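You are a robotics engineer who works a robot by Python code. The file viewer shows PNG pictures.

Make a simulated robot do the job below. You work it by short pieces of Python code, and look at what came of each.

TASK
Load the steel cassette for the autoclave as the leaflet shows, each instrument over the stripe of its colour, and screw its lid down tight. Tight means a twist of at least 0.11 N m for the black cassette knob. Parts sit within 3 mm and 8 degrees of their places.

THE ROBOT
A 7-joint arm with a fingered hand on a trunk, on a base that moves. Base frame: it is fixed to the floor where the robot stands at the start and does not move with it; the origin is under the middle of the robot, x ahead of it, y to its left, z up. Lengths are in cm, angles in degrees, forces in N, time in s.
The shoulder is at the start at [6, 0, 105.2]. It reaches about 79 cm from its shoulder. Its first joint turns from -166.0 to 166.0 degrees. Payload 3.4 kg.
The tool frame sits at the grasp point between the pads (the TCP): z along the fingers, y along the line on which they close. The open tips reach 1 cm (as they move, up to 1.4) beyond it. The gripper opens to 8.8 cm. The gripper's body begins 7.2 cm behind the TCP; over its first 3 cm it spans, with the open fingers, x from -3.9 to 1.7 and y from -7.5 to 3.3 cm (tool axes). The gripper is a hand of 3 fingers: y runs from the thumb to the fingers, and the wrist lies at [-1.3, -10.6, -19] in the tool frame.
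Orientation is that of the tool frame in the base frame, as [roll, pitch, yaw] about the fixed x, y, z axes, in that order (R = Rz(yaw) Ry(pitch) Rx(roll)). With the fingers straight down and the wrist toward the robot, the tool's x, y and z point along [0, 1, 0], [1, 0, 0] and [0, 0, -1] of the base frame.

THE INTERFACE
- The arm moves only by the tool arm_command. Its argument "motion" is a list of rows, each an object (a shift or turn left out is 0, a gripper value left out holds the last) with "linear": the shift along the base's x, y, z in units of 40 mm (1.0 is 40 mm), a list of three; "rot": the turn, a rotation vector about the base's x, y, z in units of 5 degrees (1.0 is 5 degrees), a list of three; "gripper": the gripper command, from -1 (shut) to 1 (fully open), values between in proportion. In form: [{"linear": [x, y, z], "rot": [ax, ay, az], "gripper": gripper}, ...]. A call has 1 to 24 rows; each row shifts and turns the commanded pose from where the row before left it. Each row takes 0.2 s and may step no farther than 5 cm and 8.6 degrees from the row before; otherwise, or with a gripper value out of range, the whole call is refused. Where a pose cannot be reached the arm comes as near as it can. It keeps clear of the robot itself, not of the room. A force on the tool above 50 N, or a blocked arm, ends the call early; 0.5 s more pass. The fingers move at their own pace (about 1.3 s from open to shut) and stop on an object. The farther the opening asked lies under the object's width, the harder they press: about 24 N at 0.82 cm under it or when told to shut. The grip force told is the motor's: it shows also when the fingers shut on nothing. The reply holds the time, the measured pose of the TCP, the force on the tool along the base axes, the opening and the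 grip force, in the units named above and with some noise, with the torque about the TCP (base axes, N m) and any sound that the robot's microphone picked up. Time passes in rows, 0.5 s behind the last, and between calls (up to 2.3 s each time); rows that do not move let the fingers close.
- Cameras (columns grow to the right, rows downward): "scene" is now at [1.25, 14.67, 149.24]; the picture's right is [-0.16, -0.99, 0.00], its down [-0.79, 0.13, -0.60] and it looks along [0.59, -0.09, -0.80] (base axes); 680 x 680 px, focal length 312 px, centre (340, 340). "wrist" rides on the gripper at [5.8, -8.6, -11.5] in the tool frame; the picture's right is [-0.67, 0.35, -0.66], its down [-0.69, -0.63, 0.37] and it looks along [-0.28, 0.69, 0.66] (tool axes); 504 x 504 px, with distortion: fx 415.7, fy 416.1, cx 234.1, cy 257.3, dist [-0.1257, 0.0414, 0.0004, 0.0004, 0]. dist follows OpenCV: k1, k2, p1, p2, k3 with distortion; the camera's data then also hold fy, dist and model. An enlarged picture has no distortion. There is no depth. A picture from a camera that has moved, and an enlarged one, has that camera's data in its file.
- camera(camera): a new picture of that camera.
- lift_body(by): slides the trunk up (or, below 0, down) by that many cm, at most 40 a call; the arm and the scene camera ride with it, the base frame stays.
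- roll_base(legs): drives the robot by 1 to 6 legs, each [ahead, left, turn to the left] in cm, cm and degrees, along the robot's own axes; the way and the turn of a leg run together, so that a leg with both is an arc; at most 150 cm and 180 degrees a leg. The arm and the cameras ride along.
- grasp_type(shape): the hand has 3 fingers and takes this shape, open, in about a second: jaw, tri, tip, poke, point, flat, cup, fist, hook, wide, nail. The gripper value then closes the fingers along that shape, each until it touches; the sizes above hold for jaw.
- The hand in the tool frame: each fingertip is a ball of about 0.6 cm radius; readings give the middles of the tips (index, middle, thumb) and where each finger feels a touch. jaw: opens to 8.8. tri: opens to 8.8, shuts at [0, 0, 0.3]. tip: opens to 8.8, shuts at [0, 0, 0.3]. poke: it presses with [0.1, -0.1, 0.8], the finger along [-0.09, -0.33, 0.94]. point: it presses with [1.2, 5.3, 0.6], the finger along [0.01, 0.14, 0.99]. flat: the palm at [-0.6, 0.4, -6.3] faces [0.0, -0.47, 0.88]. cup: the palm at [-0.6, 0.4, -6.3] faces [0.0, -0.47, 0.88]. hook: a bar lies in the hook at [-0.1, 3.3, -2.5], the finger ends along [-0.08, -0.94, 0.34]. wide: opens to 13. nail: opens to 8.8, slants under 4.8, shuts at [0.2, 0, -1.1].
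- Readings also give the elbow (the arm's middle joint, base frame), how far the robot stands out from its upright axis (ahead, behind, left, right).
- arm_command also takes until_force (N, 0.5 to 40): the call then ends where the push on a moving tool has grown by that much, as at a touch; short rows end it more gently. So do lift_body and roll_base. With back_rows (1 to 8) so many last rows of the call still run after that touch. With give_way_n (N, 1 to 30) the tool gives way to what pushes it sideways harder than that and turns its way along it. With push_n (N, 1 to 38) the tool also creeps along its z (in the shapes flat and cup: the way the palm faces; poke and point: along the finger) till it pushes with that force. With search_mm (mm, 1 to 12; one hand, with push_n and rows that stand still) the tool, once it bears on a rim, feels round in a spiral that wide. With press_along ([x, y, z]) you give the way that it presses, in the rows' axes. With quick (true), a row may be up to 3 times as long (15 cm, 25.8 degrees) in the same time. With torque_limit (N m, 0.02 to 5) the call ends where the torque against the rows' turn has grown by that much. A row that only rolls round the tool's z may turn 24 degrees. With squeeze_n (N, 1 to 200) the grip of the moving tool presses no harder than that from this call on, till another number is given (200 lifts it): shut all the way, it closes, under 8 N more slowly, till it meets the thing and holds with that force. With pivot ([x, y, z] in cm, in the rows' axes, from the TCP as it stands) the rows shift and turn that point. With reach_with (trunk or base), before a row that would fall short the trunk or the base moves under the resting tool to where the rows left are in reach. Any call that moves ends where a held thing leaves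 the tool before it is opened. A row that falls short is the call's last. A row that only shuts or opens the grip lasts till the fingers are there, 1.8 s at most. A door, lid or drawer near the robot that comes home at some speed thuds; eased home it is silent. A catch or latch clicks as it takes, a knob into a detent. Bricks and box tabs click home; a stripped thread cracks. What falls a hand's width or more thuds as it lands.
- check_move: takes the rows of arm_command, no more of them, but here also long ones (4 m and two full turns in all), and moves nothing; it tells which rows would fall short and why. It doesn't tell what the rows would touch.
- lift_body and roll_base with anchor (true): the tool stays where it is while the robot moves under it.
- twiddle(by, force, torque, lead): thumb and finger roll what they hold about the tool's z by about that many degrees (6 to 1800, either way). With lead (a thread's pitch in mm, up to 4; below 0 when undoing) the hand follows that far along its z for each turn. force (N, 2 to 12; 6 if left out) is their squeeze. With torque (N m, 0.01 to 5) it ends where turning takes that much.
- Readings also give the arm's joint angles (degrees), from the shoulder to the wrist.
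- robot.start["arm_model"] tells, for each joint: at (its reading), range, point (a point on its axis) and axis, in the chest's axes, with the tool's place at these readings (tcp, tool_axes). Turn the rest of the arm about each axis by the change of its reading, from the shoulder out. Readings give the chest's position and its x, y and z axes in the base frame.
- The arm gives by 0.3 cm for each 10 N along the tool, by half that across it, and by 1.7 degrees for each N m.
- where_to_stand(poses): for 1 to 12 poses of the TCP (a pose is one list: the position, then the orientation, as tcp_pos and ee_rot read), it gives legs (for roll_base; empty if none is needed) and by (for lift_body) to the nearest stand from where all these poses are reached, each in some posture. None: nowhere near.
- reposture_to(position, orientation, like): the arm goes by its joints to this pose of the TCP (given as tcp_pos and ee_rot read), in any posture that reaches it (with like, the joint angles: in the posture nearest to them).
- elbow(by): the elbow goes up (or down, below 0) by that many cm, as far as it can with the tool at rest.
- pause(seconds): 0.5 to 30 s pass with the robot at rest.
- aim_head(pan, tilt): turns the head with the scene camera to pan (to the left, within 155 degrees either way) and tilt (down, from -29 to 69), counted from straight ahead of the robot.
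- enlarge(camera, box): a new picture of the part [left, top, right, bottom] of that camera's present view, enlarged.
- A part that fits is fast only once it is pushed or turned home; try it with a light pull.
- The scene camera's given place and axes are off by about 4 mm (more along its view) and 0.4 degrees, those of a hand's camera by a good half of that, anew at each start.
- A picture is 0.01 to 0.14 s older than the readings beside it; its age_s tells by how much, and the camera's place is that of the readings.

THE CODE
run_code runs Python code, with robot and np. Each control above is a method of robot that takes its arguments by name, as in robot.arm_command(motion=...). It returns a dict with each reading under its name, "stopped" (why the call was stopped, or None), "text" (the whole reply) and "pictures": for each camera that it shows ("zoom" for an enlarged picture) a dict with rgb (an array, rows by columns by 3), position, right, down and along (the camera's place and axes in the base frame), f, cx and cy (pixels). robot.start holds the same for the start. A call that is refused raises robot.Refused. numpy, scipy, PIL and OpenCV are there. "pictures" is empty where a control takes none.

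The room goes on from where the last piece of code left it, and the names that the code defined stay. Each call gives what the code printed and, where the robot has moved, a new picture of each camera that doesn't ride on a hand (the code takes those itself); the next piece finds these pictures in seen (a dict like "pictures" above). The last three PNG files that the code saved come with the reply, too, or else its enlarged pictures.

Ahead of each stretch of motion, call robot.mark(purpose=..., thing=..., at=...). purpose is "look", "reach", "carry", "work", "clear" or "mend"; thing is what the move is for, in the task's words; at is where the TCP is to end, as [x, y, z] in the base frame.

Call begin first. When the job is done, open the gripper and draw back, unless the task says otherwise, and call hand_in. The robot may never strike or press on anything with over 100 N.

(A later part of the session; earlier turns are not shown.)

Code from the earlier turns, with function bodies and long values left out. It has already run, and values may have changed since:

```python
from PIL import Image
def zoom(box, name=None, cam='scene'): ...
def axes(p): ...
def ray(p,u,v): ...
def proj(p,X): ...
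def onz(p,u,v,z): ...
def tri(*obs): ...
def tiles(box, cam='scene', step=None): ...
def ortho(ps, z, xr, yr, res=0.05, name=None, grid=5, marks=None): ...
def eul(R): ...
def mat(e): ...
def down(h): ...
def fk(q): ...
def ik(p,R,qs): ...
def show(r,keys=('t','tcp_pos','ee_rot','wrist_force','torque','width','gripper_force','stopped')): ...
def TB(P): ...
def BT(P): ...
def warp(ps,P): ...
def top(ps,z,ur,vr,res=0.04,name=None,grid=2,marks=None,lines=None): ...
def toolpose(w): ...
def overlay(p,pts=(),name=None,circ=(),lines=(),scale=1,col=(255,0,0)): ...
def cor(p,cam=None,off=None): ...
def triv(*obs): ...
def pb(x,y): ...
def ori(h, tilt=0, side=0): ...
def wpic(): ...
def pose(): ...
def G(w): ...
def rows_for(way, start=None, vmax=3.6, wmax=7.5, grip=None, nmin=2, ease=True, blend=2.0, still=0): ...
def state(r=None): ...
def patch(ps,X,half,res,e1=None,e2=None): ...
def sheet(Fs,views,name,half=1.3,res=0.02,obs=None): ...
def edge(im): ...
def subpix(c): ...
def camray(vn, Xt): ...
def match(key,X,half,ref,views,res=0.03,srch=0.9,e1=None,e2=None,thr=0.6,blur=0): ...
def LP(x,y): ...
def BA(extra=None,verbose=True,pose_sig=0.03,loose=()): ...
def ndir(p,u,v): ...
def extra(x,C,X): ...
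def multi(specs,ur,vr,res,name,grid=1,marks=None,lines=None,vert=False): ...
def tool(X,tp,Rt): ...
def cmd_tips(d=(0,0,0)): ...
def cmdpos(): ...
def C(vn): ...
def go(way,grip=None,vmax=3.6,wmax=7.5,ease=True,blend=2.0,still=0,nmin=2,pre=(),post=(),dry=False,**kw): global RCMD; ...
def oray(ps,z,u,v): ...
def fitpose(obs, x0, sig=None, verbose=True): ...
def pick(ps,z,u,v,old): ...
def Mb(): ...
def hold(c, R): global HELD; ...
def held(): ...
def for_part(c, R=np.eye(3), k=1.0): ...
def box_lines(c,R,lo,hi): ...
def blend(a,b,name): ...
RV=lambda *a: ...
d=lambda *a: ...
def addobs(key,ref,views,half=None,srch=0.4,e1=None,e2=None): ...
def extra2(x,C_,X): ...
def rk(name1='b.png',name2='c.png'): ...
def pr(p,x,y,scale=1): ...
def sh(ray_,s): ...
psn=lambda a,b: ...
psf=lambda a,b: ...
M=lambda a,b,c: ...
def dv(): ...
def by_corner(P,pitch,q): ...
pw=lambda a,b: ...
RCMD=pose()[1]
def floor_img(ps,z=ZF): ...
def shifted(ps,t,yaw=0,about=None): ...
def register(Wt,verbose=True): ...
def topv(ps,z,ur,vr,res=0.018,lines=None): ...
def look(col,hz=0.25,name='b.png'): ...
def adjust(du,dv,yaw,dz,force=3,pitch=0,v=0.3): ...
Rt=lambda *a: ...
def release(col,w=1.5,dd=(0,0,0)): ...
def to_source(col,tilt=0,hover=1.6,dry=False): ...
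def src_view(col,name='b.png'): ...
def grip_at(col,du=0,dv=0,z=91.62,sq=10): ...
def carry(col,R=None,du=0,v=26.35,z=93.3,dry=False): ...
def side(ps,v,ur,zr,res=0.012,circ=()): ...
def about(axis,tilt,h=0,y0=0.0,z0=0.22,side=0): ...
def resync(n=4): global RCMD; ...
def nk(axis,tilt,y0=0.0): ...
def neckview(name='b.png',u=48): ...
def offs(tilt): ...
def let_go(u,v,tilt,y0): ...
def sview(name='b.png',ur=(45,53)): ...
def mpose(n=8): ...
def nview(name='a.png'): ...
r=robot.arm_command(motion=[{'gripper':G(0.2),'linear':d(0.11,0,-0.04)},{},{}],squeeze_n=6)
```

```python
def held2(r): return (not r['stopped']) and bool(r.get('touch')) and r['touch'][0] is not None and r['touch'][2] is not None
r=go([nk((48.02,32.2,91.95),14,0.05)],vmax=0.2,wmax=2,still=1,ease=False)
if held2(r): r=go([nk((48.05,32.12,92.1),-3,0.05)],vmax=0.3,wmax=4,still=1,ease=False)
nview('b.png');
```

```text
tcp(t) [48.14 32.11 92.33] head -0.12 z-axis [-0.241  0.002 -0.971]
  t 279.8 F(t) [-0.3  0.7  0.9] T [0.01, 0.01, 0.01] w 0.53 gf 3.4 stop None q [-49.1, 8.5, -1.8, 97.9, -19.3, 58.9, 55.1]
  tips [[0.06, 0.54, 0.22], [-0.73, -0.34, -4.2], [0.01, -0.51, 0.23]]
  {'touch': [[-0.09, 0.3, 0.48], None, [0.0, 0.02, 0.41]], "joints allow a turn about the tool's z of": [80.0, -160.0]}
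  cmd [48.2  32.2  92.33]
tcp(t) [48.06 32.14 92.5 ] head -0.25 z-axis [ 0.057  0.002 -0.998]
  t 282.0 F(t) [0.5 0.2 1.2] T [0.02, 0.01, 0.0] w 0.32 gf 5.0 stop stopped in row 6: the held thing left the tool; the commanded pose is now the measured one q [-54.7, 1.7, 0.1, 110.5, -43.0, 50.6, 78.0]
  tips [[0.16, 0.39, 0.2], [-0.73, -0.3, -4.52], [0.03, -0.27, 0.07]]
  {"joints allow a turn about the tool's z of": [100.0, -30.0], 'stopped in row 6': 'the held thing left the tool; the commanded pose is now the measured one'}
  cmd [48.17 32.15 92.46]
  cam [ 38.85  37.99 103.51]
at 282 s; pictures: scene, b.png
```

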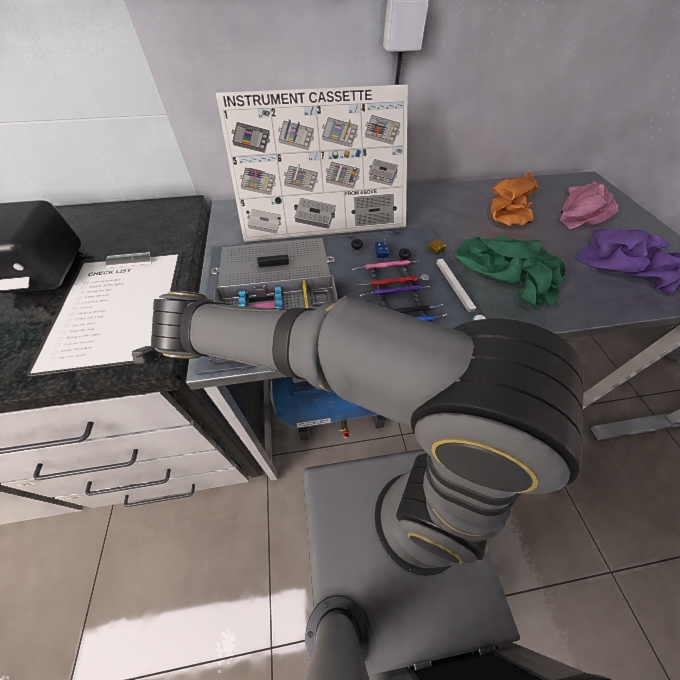

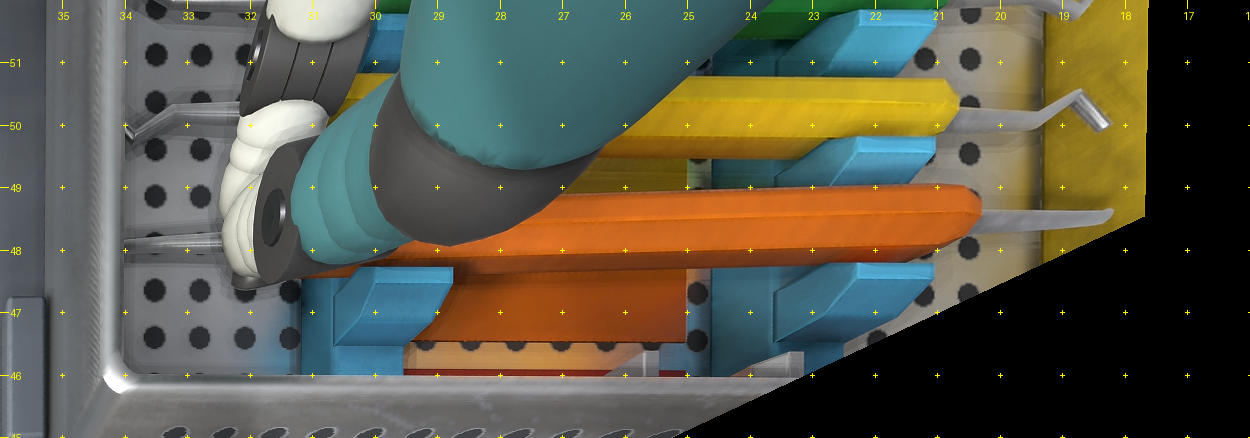

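```python
resync()
robot.mark(purpose='mend', thing='orange instrument', at=list(TB([47.85,26.2,91.95])))
p=BT(cmdpos())
r=go([(p+[0,-0.1,0.9],None),((47.9,30.5,94.0),None),((47.8,26.25,93.8),ori(0,-3)),((47.78,26.25,93.1),None)],vmax=1.5,blend=0.8,still=2,grip=lambda s:1.25 if s>0.3 else None)
ps,tp=look('orange',hz=1.15)
_,Rt_=pose(); tips=tp+BT(np.array(r['fingertips'])@Rt_.T); print(tips.round(2))
```

```text
tcp(t) [47.71 26.3  93.07] head -0.25 z-axis [ 0.056  0.002 -0.998]
  t 284.1 F(t) [ 0.4 -1.1 -0.3] T [-0.01, 0.04, 0.01] w 1.15 gf 0.0 stop None q [-51.4, -9.0, -2.4, 120.6, -41.8, 47.6, 72.3]
  tips [[-0.01, 1.27, 0.4], [-0.66, -0.29, -3.82], [-0.04, -1.28, 0.2]]
  {'mean force': [-0.23, 0.15, -0.13], "joints allow a turn about the tool's z of": [120.0, -90.0]}
  cmd [47.75 26.26 93.15]
  register [-0.16 -0.08 -0.03  0.38] n 217 mad 0.007
  true tcp [47.54 26.22 93.03] cmd [47.75 26.26 93.15] plane 91.88
[[48.83 26.2  92.7 ]
 [47.04 25.55 96.83]
 [46.28 26.18 92.76]]
at 284 s; pictures: scene, b.png
```

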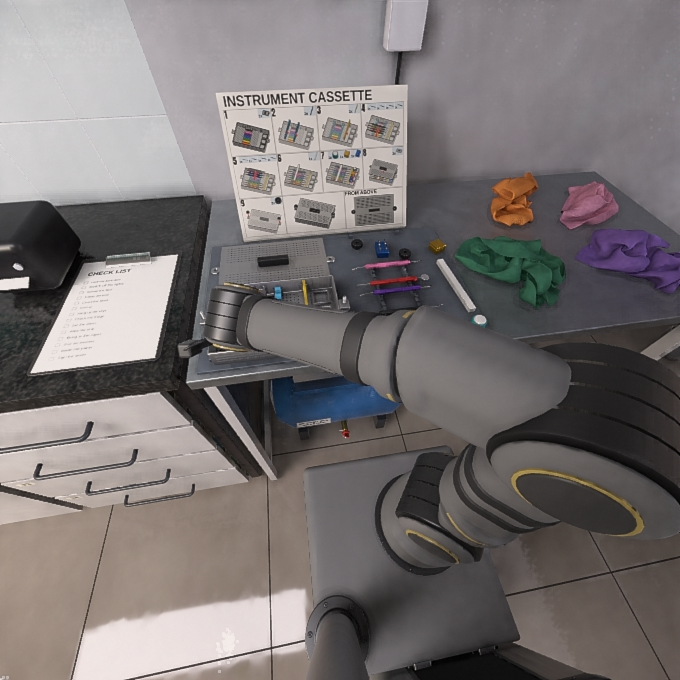

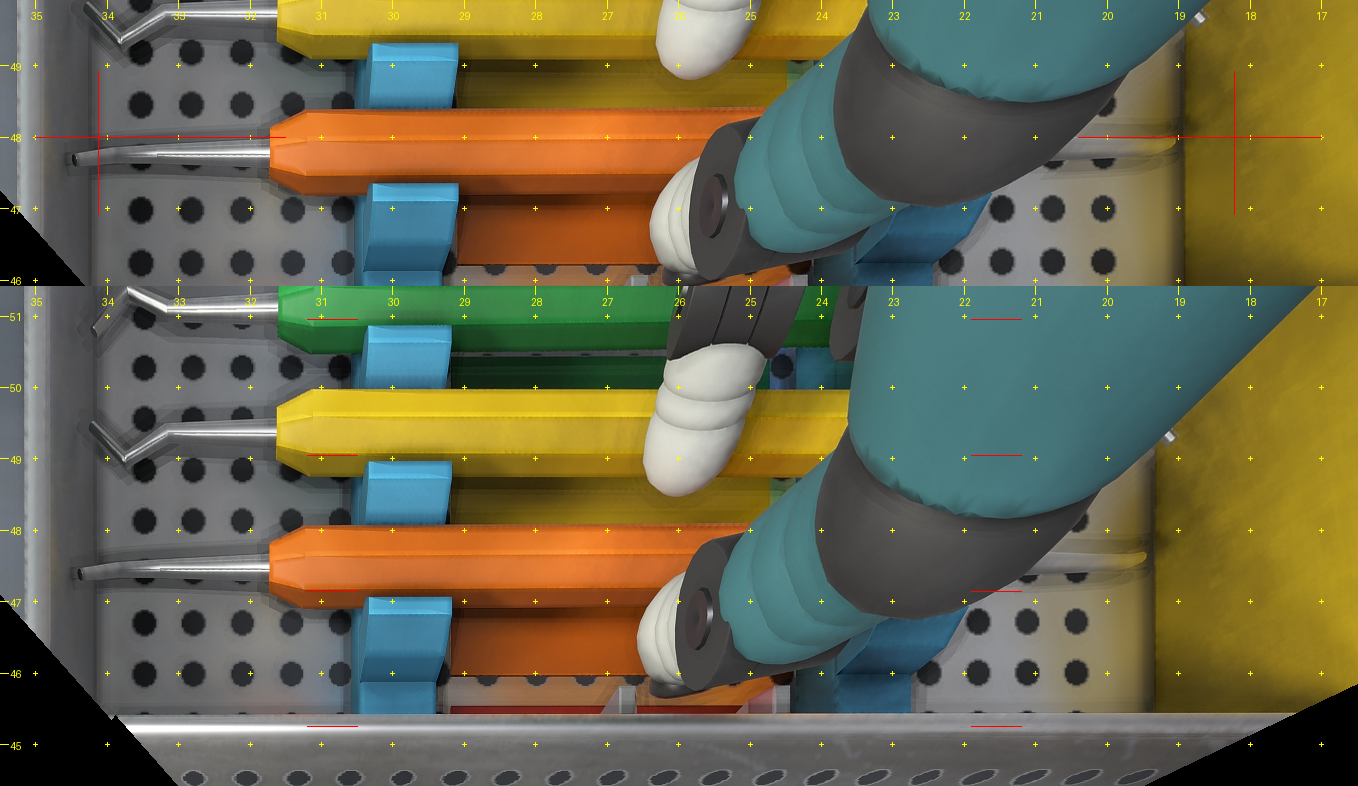

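```python
p=BT(cmdpos())
r=go([((p[0]+0.1,26.25,92.7),ori(0,-2)),((p[0]+0.1,26.25,91.68),None)],vmax=0.3,wmax=2,blend=0.05,still=2,until_force=9)
ps,tp=look('orange',hz=0.25)
_,Rt_=pose(); tips=tp+BT(np.array(r['fingertips'])@Rt_.T); print(tips.round(2))
```

```text
tcp(t) [47.89 26.02 91.96] head -0.01 z-axis [ 0.04   0.006 -0.999]
  t 286.7 F(t) [1.8 1.3 7.5] T [0.0, 0.01, 0.01] w 1.24 gf 0.0 stop None q [-50.8, -8.0, -2.9, 121.6, -41.5, 45.4, 72.1]
  tips [[0.03, 1.09, 0.32], [-0.66, -0.29, -3.82], [-0.02, -1.21, 0.18]]
  {'mean force': [1.54, 0.97, 7.6], 'touch': [[0.07, 1.38, 0.21], None, [0.1, -2.86, -1.73]], "joints allow a turn about the tool's z of": [130.0, -210.0]}
  cmd [47.89 26.27 91.69]
  register [-0.13  0.   -0.14  0.46] n 198 mad 0.005
  true tcp [47.76 26.02 91.82] cmd [47.89 26.27 91.69] plane 91.57
[[48.86 26.05 91.54]
 [47.32 25.34 95.62]
 [46.56 26.   91.59]]
at 287 s; pictures: scene, b.png
```

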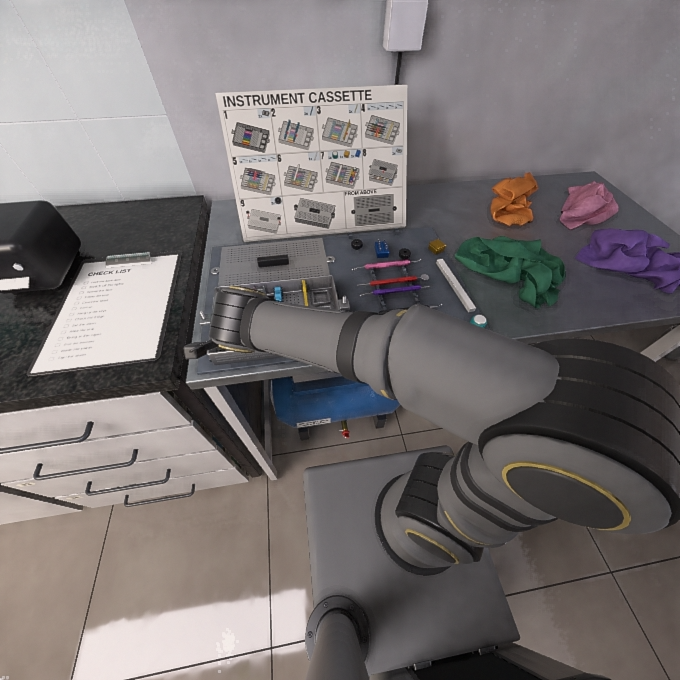

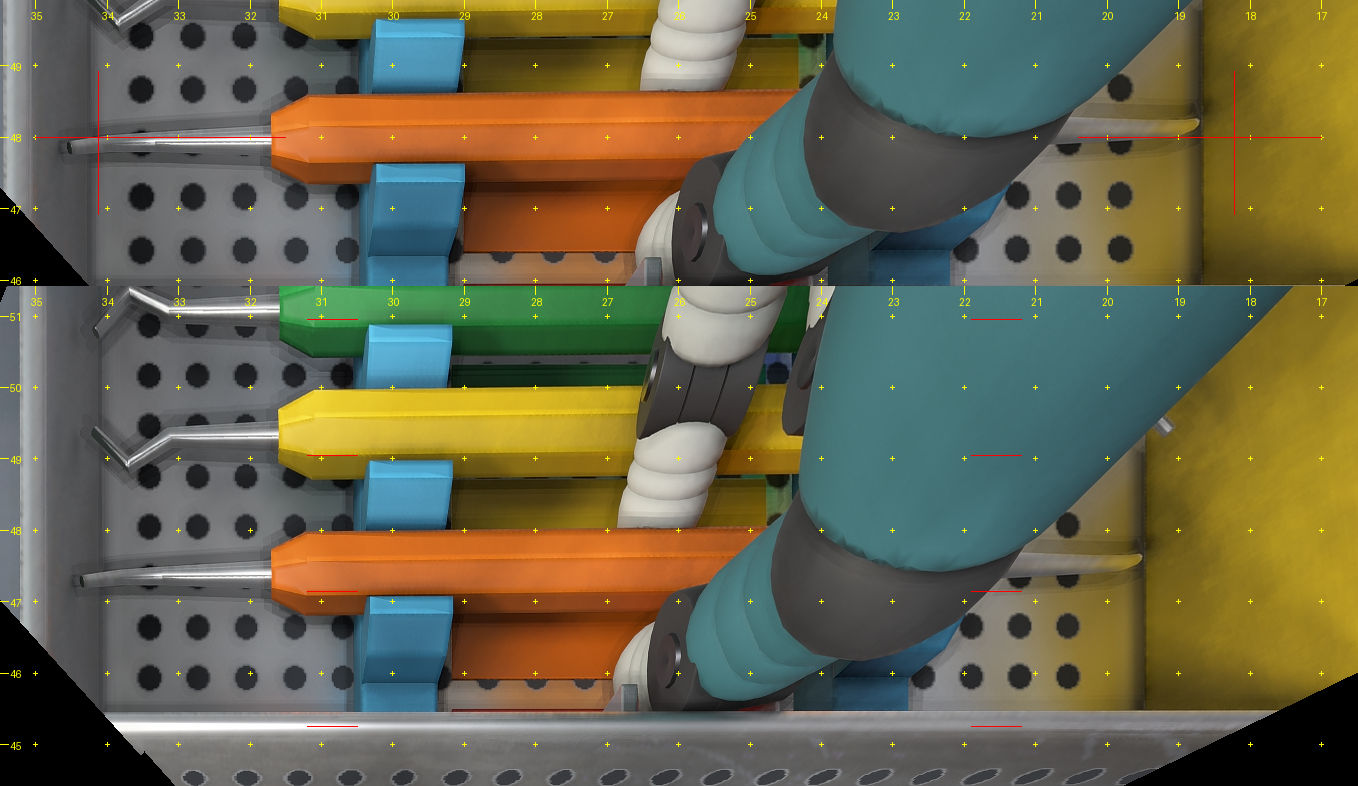

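```python
r=robot.arm_command(motion=[{'gripper':-1,'linear':d(0.03,0,0.12)},{},{}],squeeze_n=10); state(r)
ps,tp=look('orange',hz=0.25)
```

```text
tcp(t) [47.91 26.09 91.86] head -0.04 z-axis [ 0.039  0.002 -0.999]
  t 287.9 F(t) [-0.4 -0.3  2.5] T [0.02, -0.07, -0.03] w 0.86 gf 9.8 stop None q [-50.9, -7.9, -2.8, 121.6, -41.5, 45.5, 72.2]
  tips [[0.15, 1.14, 0.22], [-0.78, -0.28, -4.19], [0.02, -0.61, 0.19]]
  {'mean force': [-0.47, -0.87, 3.58], 'touch': [[0.04, 1.01, 0.17], None, [0.04, -0.16, 0.22]], "joints allow a turn about the tool's z of": [130.0, -210.0]}
  register [-0.17 -0.05 -0.12  0.35] n 202 mad 0.009
  true tcp [47.73 26.04 91.74] cmd [47.9  26.25 91.82] plane 91.49
at 288 s; pictures: scene, b.png
```

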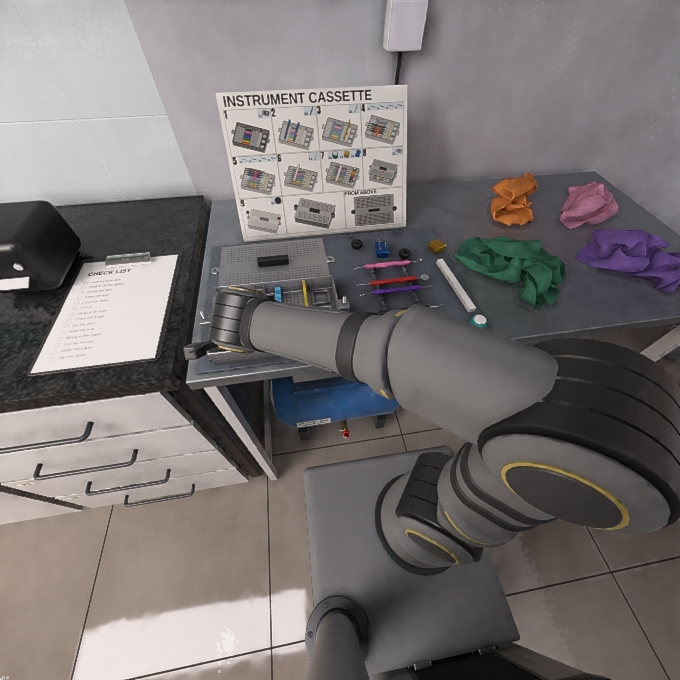

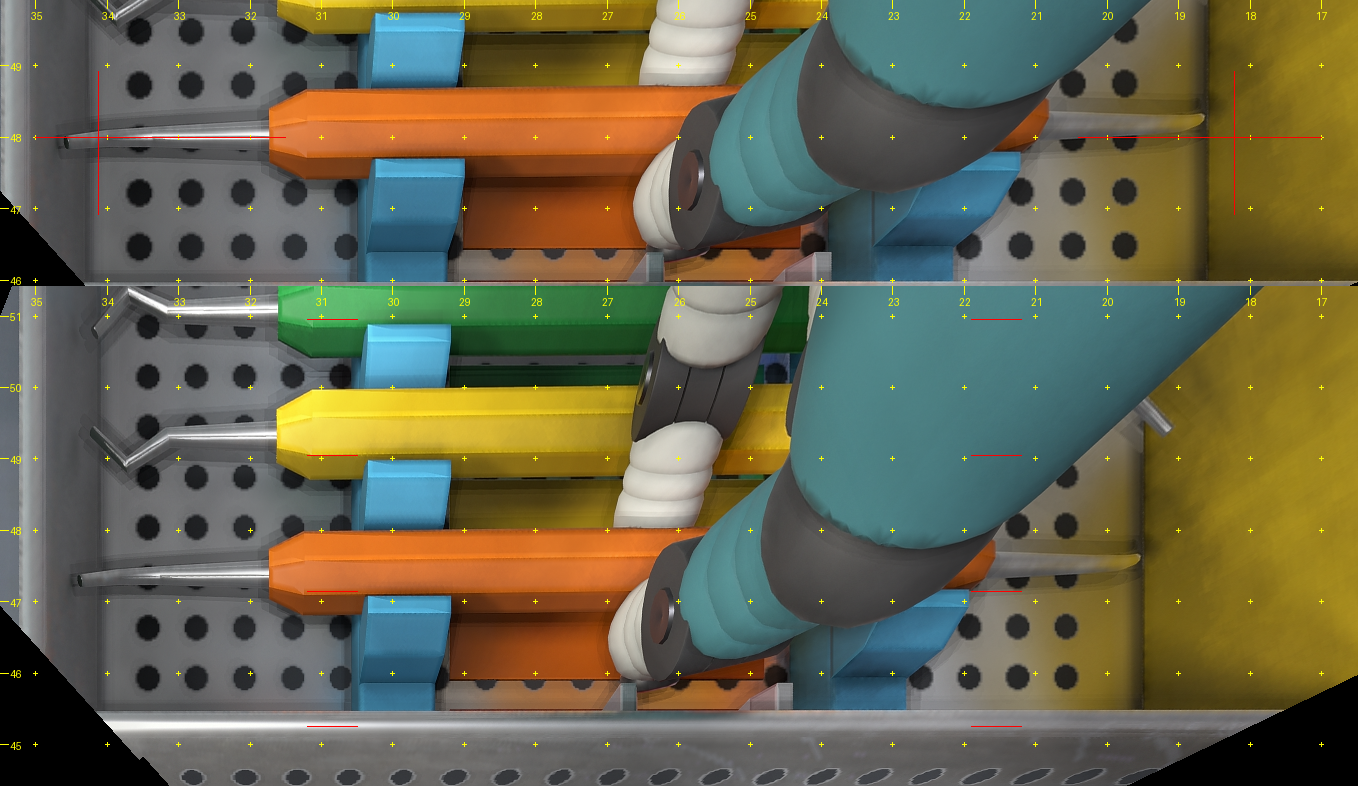

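```python
r=robot.arm_command(motion=[{'linear':d(0,-0.03,0.15)},{'linear':d(0,-0.05,0.2)},{'linear':d(0,-0.05,0.3)},{'linear':d(0,-0.05,0.45)},{'linear':d(0,0,0.5)}]); state(r)
ps,tp=look('orange',hz=0.2)
```

```text
tcp(t) [47.82 25.88 93.52] head -0.05 z-axis [ 0.038  0.003 -0.999]
  t 289.4 F(t) [-0.4  0.4 -0.7] T [0.02, -0.03, 0.02] w 0.81 gf 10.1 stop None q [-50.9, -9.3, -3.1, 119.9, -39.5, 47.7, 69.2]
  tips [[0.07, 1.11, 0.35], [-0.65, -0.28, -4.95], [0.02, -0.61, 0.19]]
  {'touch': [[0.07, 0.79, 0.25], None, [-0.02, -0.08, 0.17]], "joints allow a turn about the tool's z of": [120.0, -180.0]}
  register [-0.15  0.13  0.17 -1.96] n 85 mad 0.031
  true tcp [47.67 26.01 93.69] cmd [47.91 26.05 93.38] plane 93.49
at 289 s; pictures: scene, b.png
```

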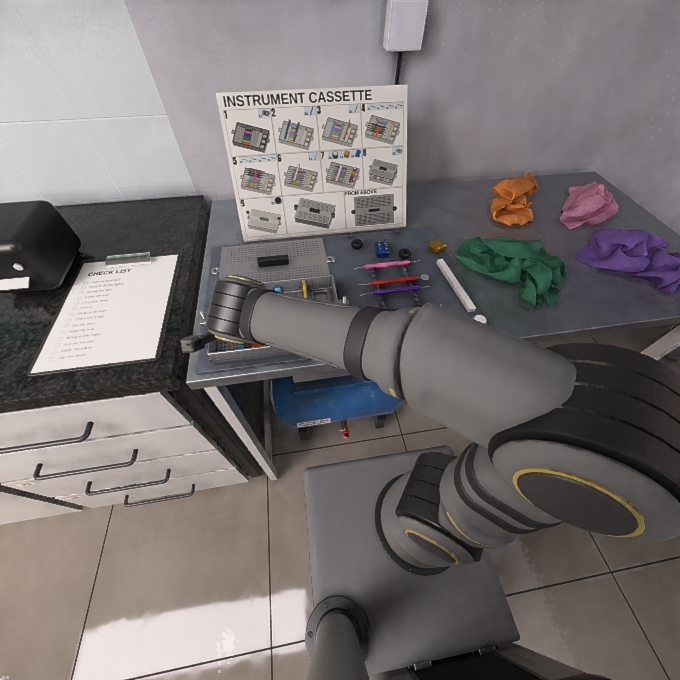

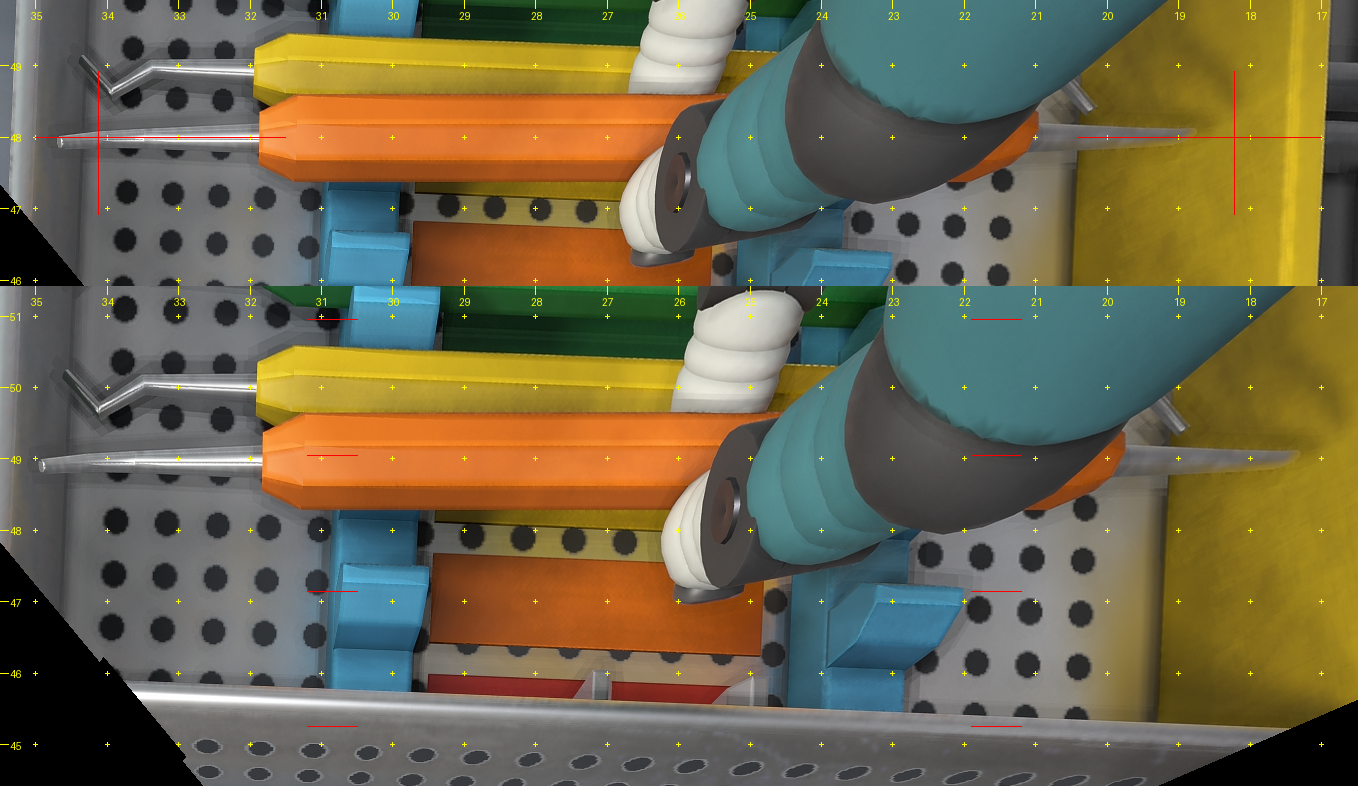

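```python
robot.mark(purpose='mend', thing='orange instrument', at=list(TB([57.1,25.8,91.75])))
p=BT(cmdpos())
way=[((49.5,25.95,94.6),ori(0,-6)),((54.5,25.9,94.6),ori(0,-26)),((57.15,25.9,93.0),ori(0,-38))]
go(way,dry=True,vmax=2,wmax=6,blend=1)
r=go(way,vmax=2,wmax=6,blend=1,still=1)
St=tiles([200,270,310,370]); Sp=cor(St); Wt=tiles([60,100,400,504],'wrist'); Wp=cor(Wt); print(BT(Wp[0]['position']).round(2))
Image.fromarray(np.vstack([topv(Sp,91.72,(49,61),(16,36),0.02),topv(Wp,91.72,(49,64),(16,36),0.02)])).save('b.png')
Image.fromarray(wpic()['rgb']).save('a.png')
```

```text
9 every row is in reach
fingertips at the last pose, as now bent (base frame): [[51.5, 37.6, 93.4], [47.5, 35.9, 96.7], [50.1, 37.2, 92.5]]
tcp(t) [57.25 25.99 93.06] head 0.08 z-axis [ 0.616  0.006 -0.788]
  t 291.8 F(t) [-0.9 -0.6 -1. ] T [0.01, 0.01, 0.01] w 0.81 gf 9.9 stop None q [-44.0, 2.1, 2.6, 129.5, -109.8, 47.8, 133.5]
  tips [[0.07, 1.11, 0.35], [-0.66, -0.12, -4.9], [0.02, -0.61, 0.19]]
  {'touch': [[0.15, 0.77, 0.19], None, [-0.01, -0.23, 0.18]], "joints allow a turn about the tool's z of": [170.0, -40.0]}
  cmd [57.13 25.92 93.  ]
[43.37 31.76 96.85]
at 292 s; pictures: scene, b.png, a.png
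```

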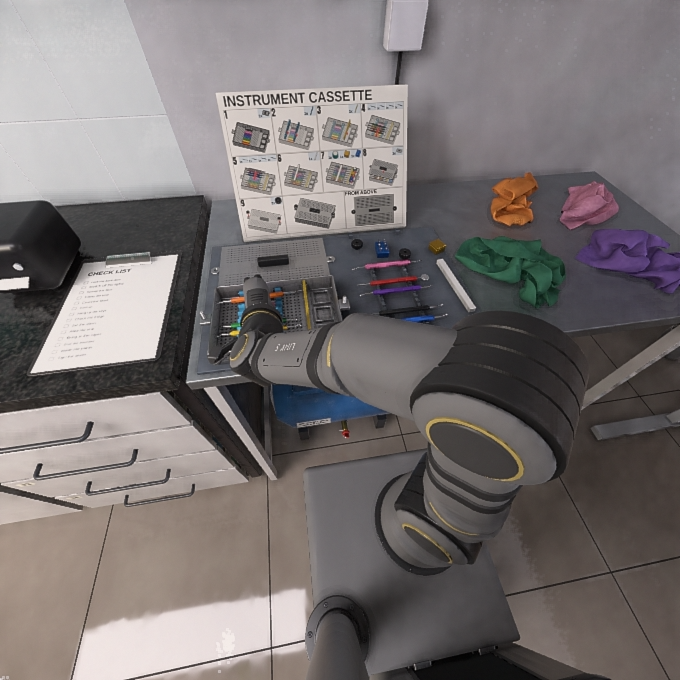

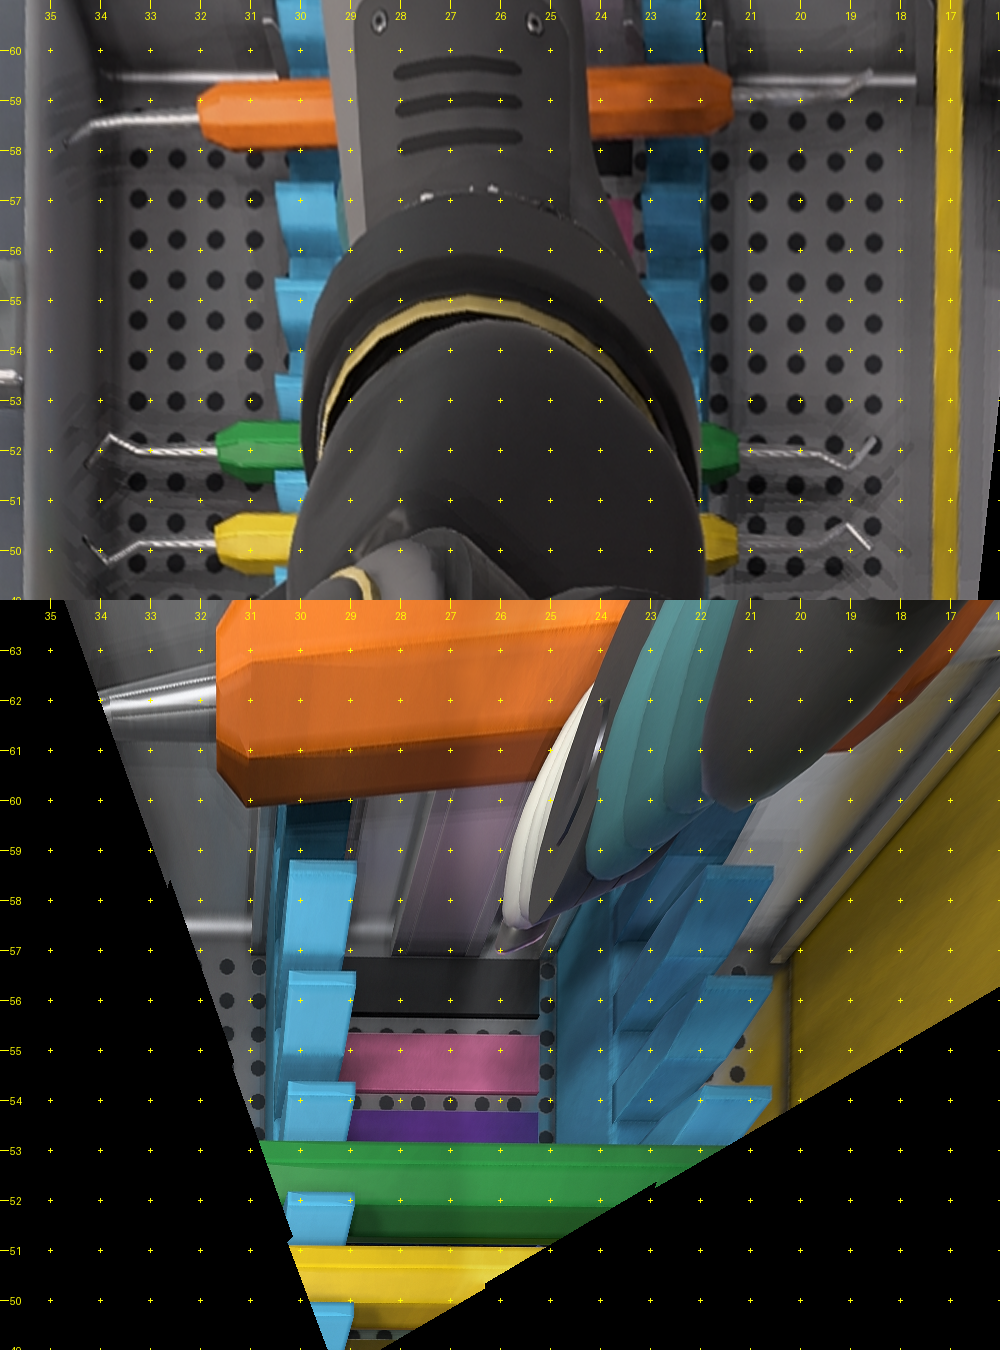

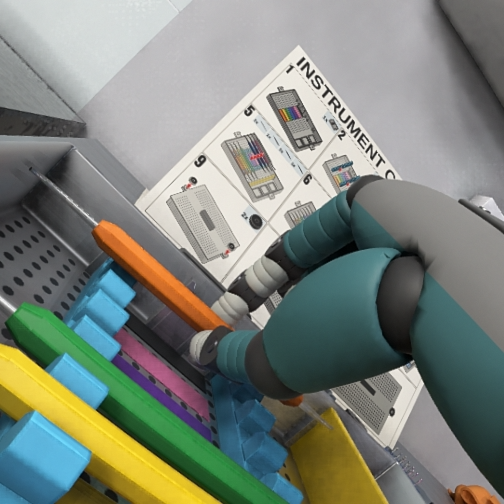

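```python
r=adjust(-0.05,-0.08,-1.7,-1.4,force=3,pitch=0.8,v=0.3)
St=tiles([200,270,310,370]); Sp=cor(St)
Image.fromarray(topv(Sp,91.72,(49,61),(16,36),0.016)).save('b.png')
Image.fromarray(wpic()['rgb']).save('a.png')
```

```text
tcp(t) [57.14 25.98 92.01] head -2.01 z-axis [ 0.618 -0.006 -0.786]
  t 293.7 F(t) [0.4 0.5 0. ] T [0.02, 0.01, -0.01] w 0.84 gf 9.7 stop stopped in row 6: the force on the tool changed by as much as was asked; the commanded pose now lies on the row's line, as far along as the tool got q [-44.2, 3.7, 3.0, 129.9, -109.8, 50.1, 135.8]
  tips [[0.13, 1.16, 0.34], [-0.66, -0.12, -4.9], [-0.01, -0.55, 0.21]]
  {'touch': [[0.06, 0.93, 0.28], None, [0.08, -0.07, 0.19]], "joints allow a turn about the tool's z of": [170.0, -40.0], 'stopped in row 6': "the force on the tool changed by as much as was asked; the commanded pose now lies on the row's line, as far along as the tool got"}
  cmd [57.11 25.82 91.99]
at 294 s; pictures: scene, b.png, a.png
```

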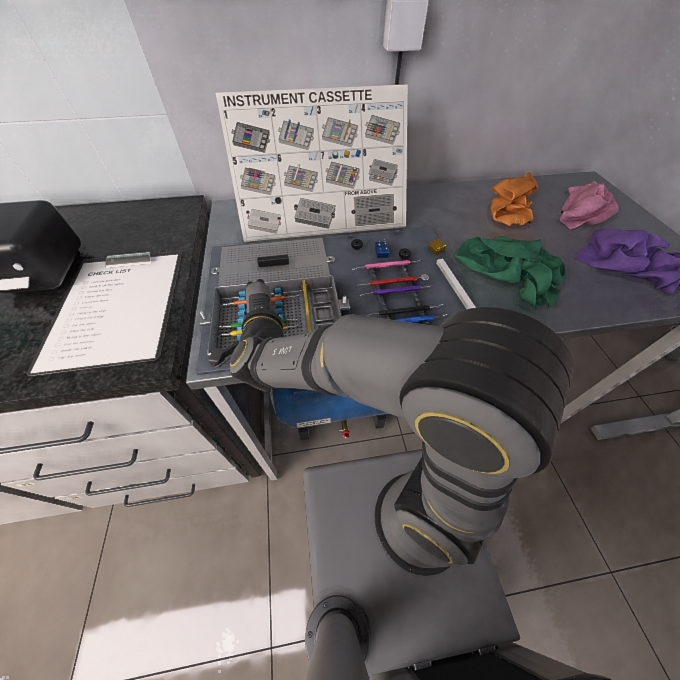

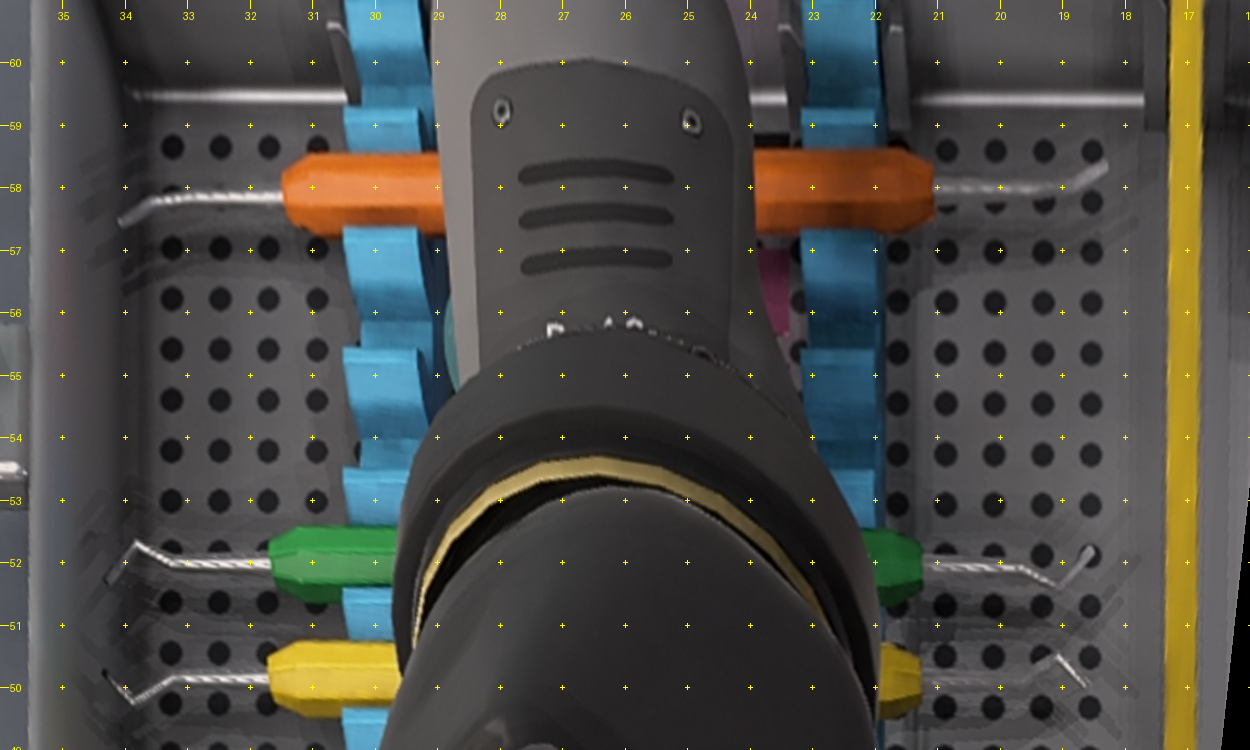

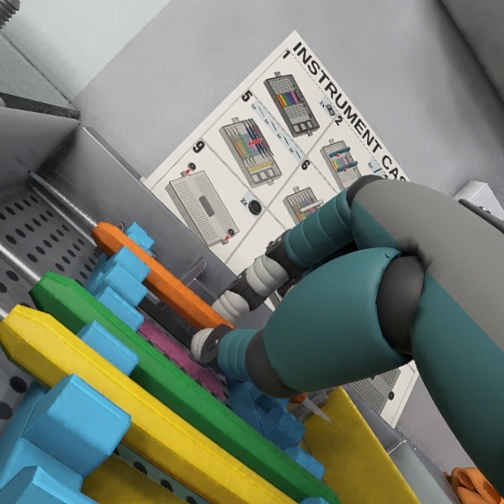

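```python
r=robot.arm_command(motion=[{'linear':d(0,0,-0.12)},{'linear':d(0,0,-0.12)},{},{},{}]); state(r)
St=tiles([200,270,310,370]); Sp=cor(St)
Image.fromarray(topv(Sp,91.72,(49,61),(16,36),0.016)).save('b.png')
```

```text
tcp(t) [57.1  25.76 91.91] head -2.09 z-axis [ 0.618 -0.005 -0.786]
  t 294.8 F(t) [ 3.1 -0.   2.1] T [-0.01, -0.03, 0.05] w 1.05 gf 10.0 stop None q [-44.2, 3.9, 3.0, 130.0, -110.1, 50.3, 136.3]
  tips [[0.13, 1.16, 0.34], [-0.66, -0.12, -4.9], [0.09, -0.55, 0.22]]
  {'mean force': [2.47, 0.81, 2.21], 'touch': [[-0.05, 0.89, 0.26], None, [0.11, -0.08, 0.18]], "joints allow a turn about the tool's z of": [170.0, -40.0]}
at 295 s; pictures: scene, b.png
```

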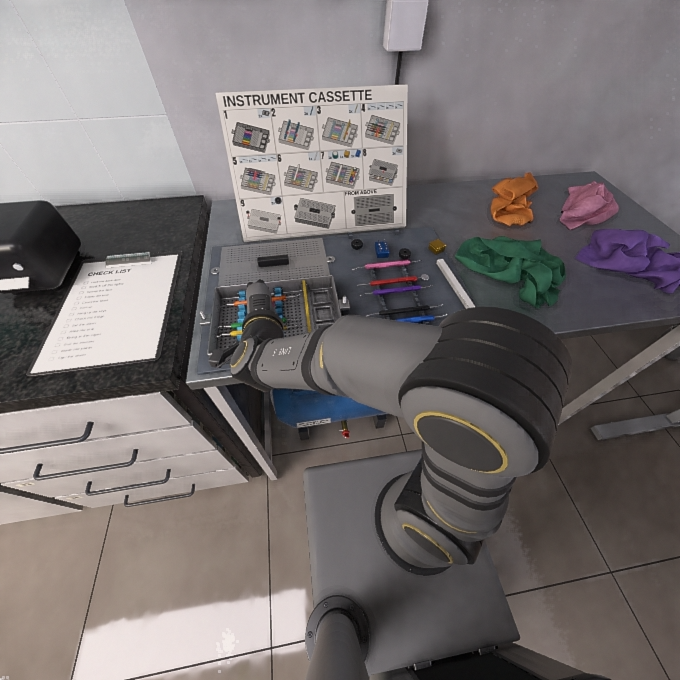

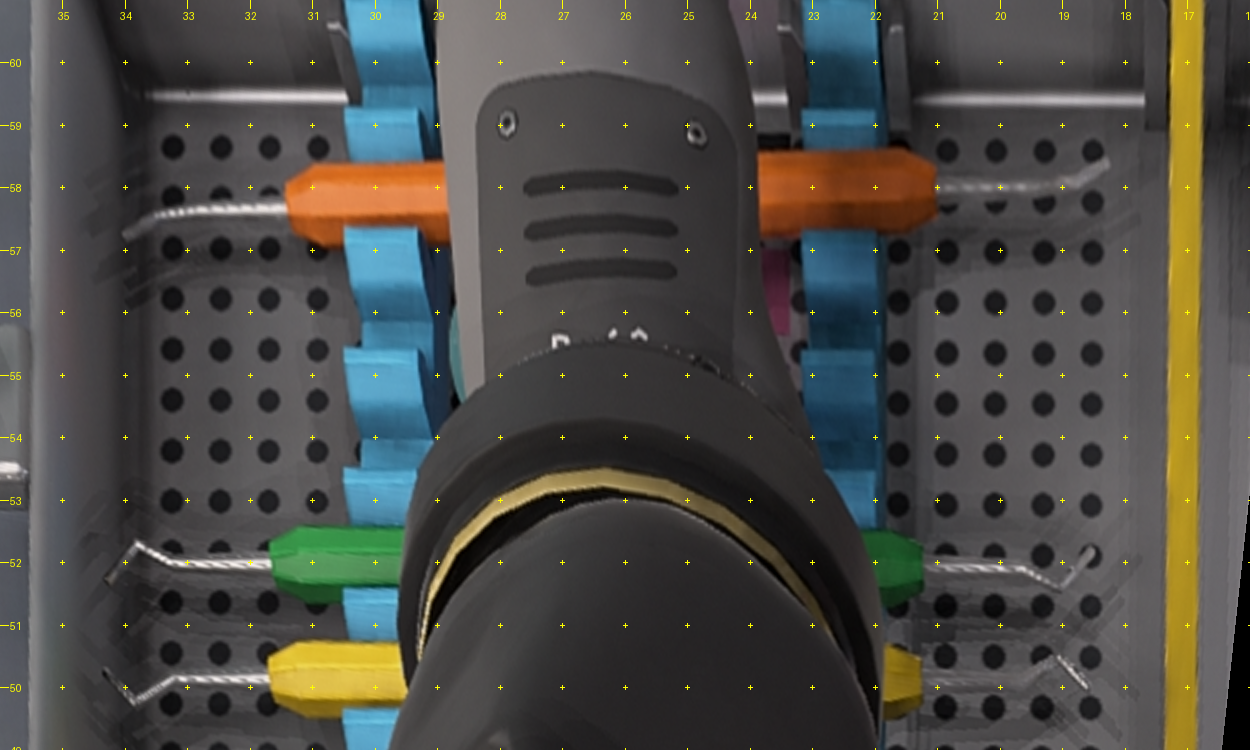

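```python
p=BT(cmdpos())
r=go([(p+[0.17,0,0],Rt(0.8,0,1.2)@RCMD),(p+[0.17,0,-0.1],None)],vmax=0.12,wmax=1.2,ease=False,blend=0.01,still=3)
St=tiles([200,270,310,370]); Sp=cor(St)
Image.fromarray(topv(Sp,91.72,(49,61),(16,36),0.016)).save('b.png')
```

```text
tcp(t) [57.34 25.74 91.78] head -1.71 z-axis [ 0.617  0.015 -0.787]
  t 296.1 F(t) [-1.   0.8  0.9] T [-0.02, 0.03, -0.01] w 1.1 gf 10.6 stop None q [-43.7, 3.9, 2.6, 130.3, -112.1, 48.9, 138.2]
  tips [[0.1, 1.05, 0.19], [-0.66, -0.12, -4.9], [0.03, -0.58, 0.23]]
  {'mean force': [-0.28, -0.2, 0.46], 'touch': [[0.16, 0.69, 0.23], None, [0.12, -0.19, 0.13]], "joints allow a turn about the tool's z of": [170.0, -40.0]}
  cmd [57.27 25.85 91.64]
at 296 s; pictures: scene, b.png
```

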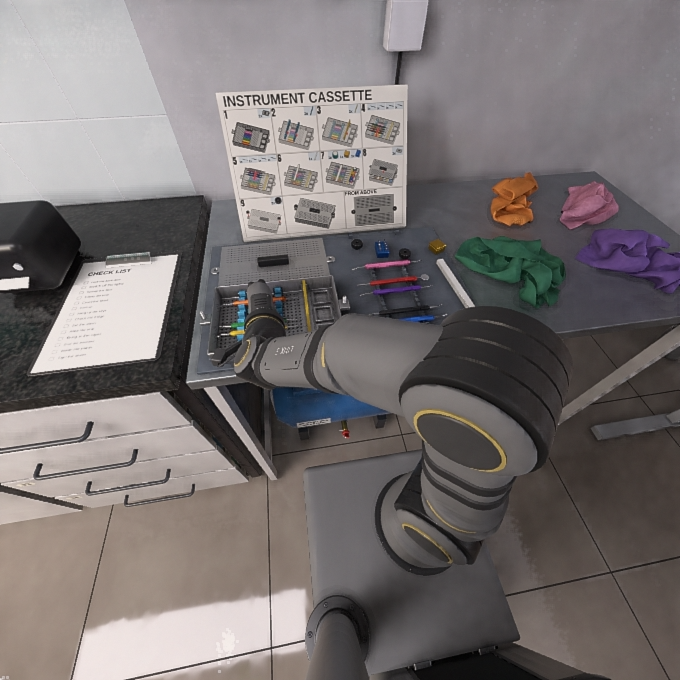

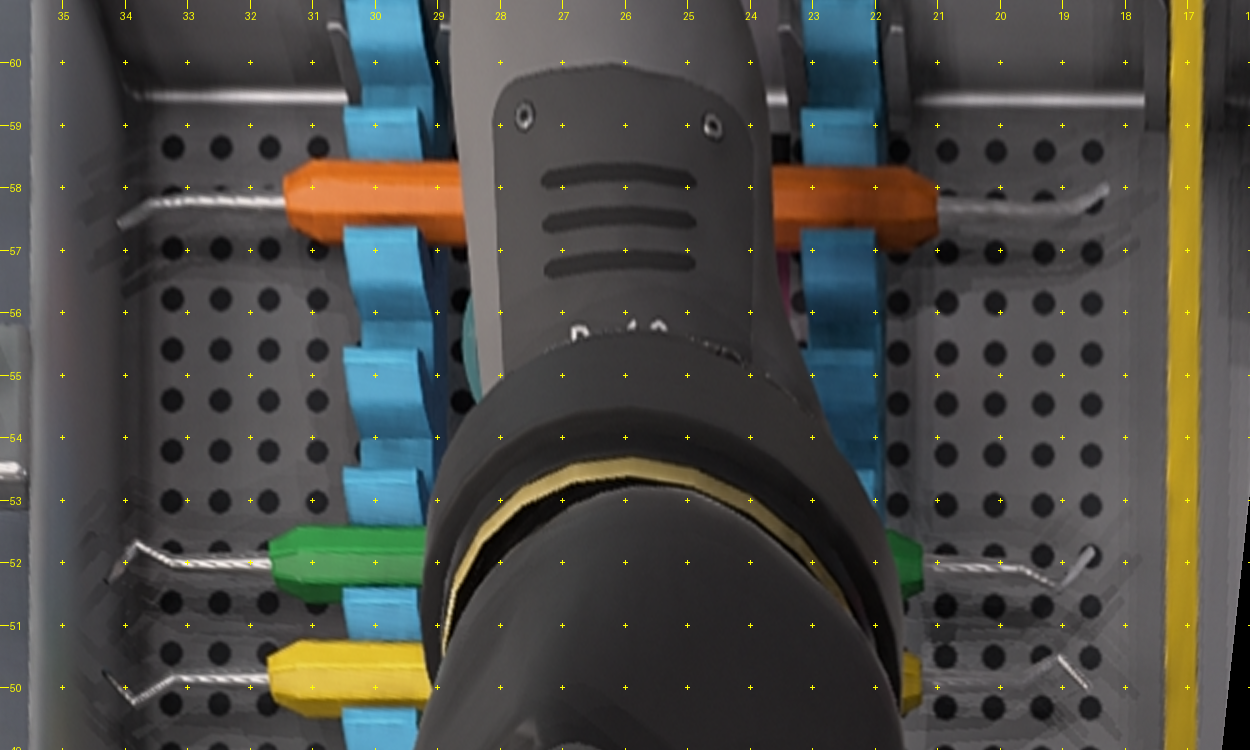

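```python
St=tiles([355,235,455,350]); Sp=cor(St)
Image.fromarray(np.vstack([topv(Sp,91.42,(54,68),(-12,8),0.02),topv(C('T2'),91.42,(57.5,62),(-12,8),0.02)])).save('b.png')
multi([('W2',91.42)],(54,68),(-12,8),0.02,'a.png')
```

```text
at 296 s; pictures: b.png, a.png
```

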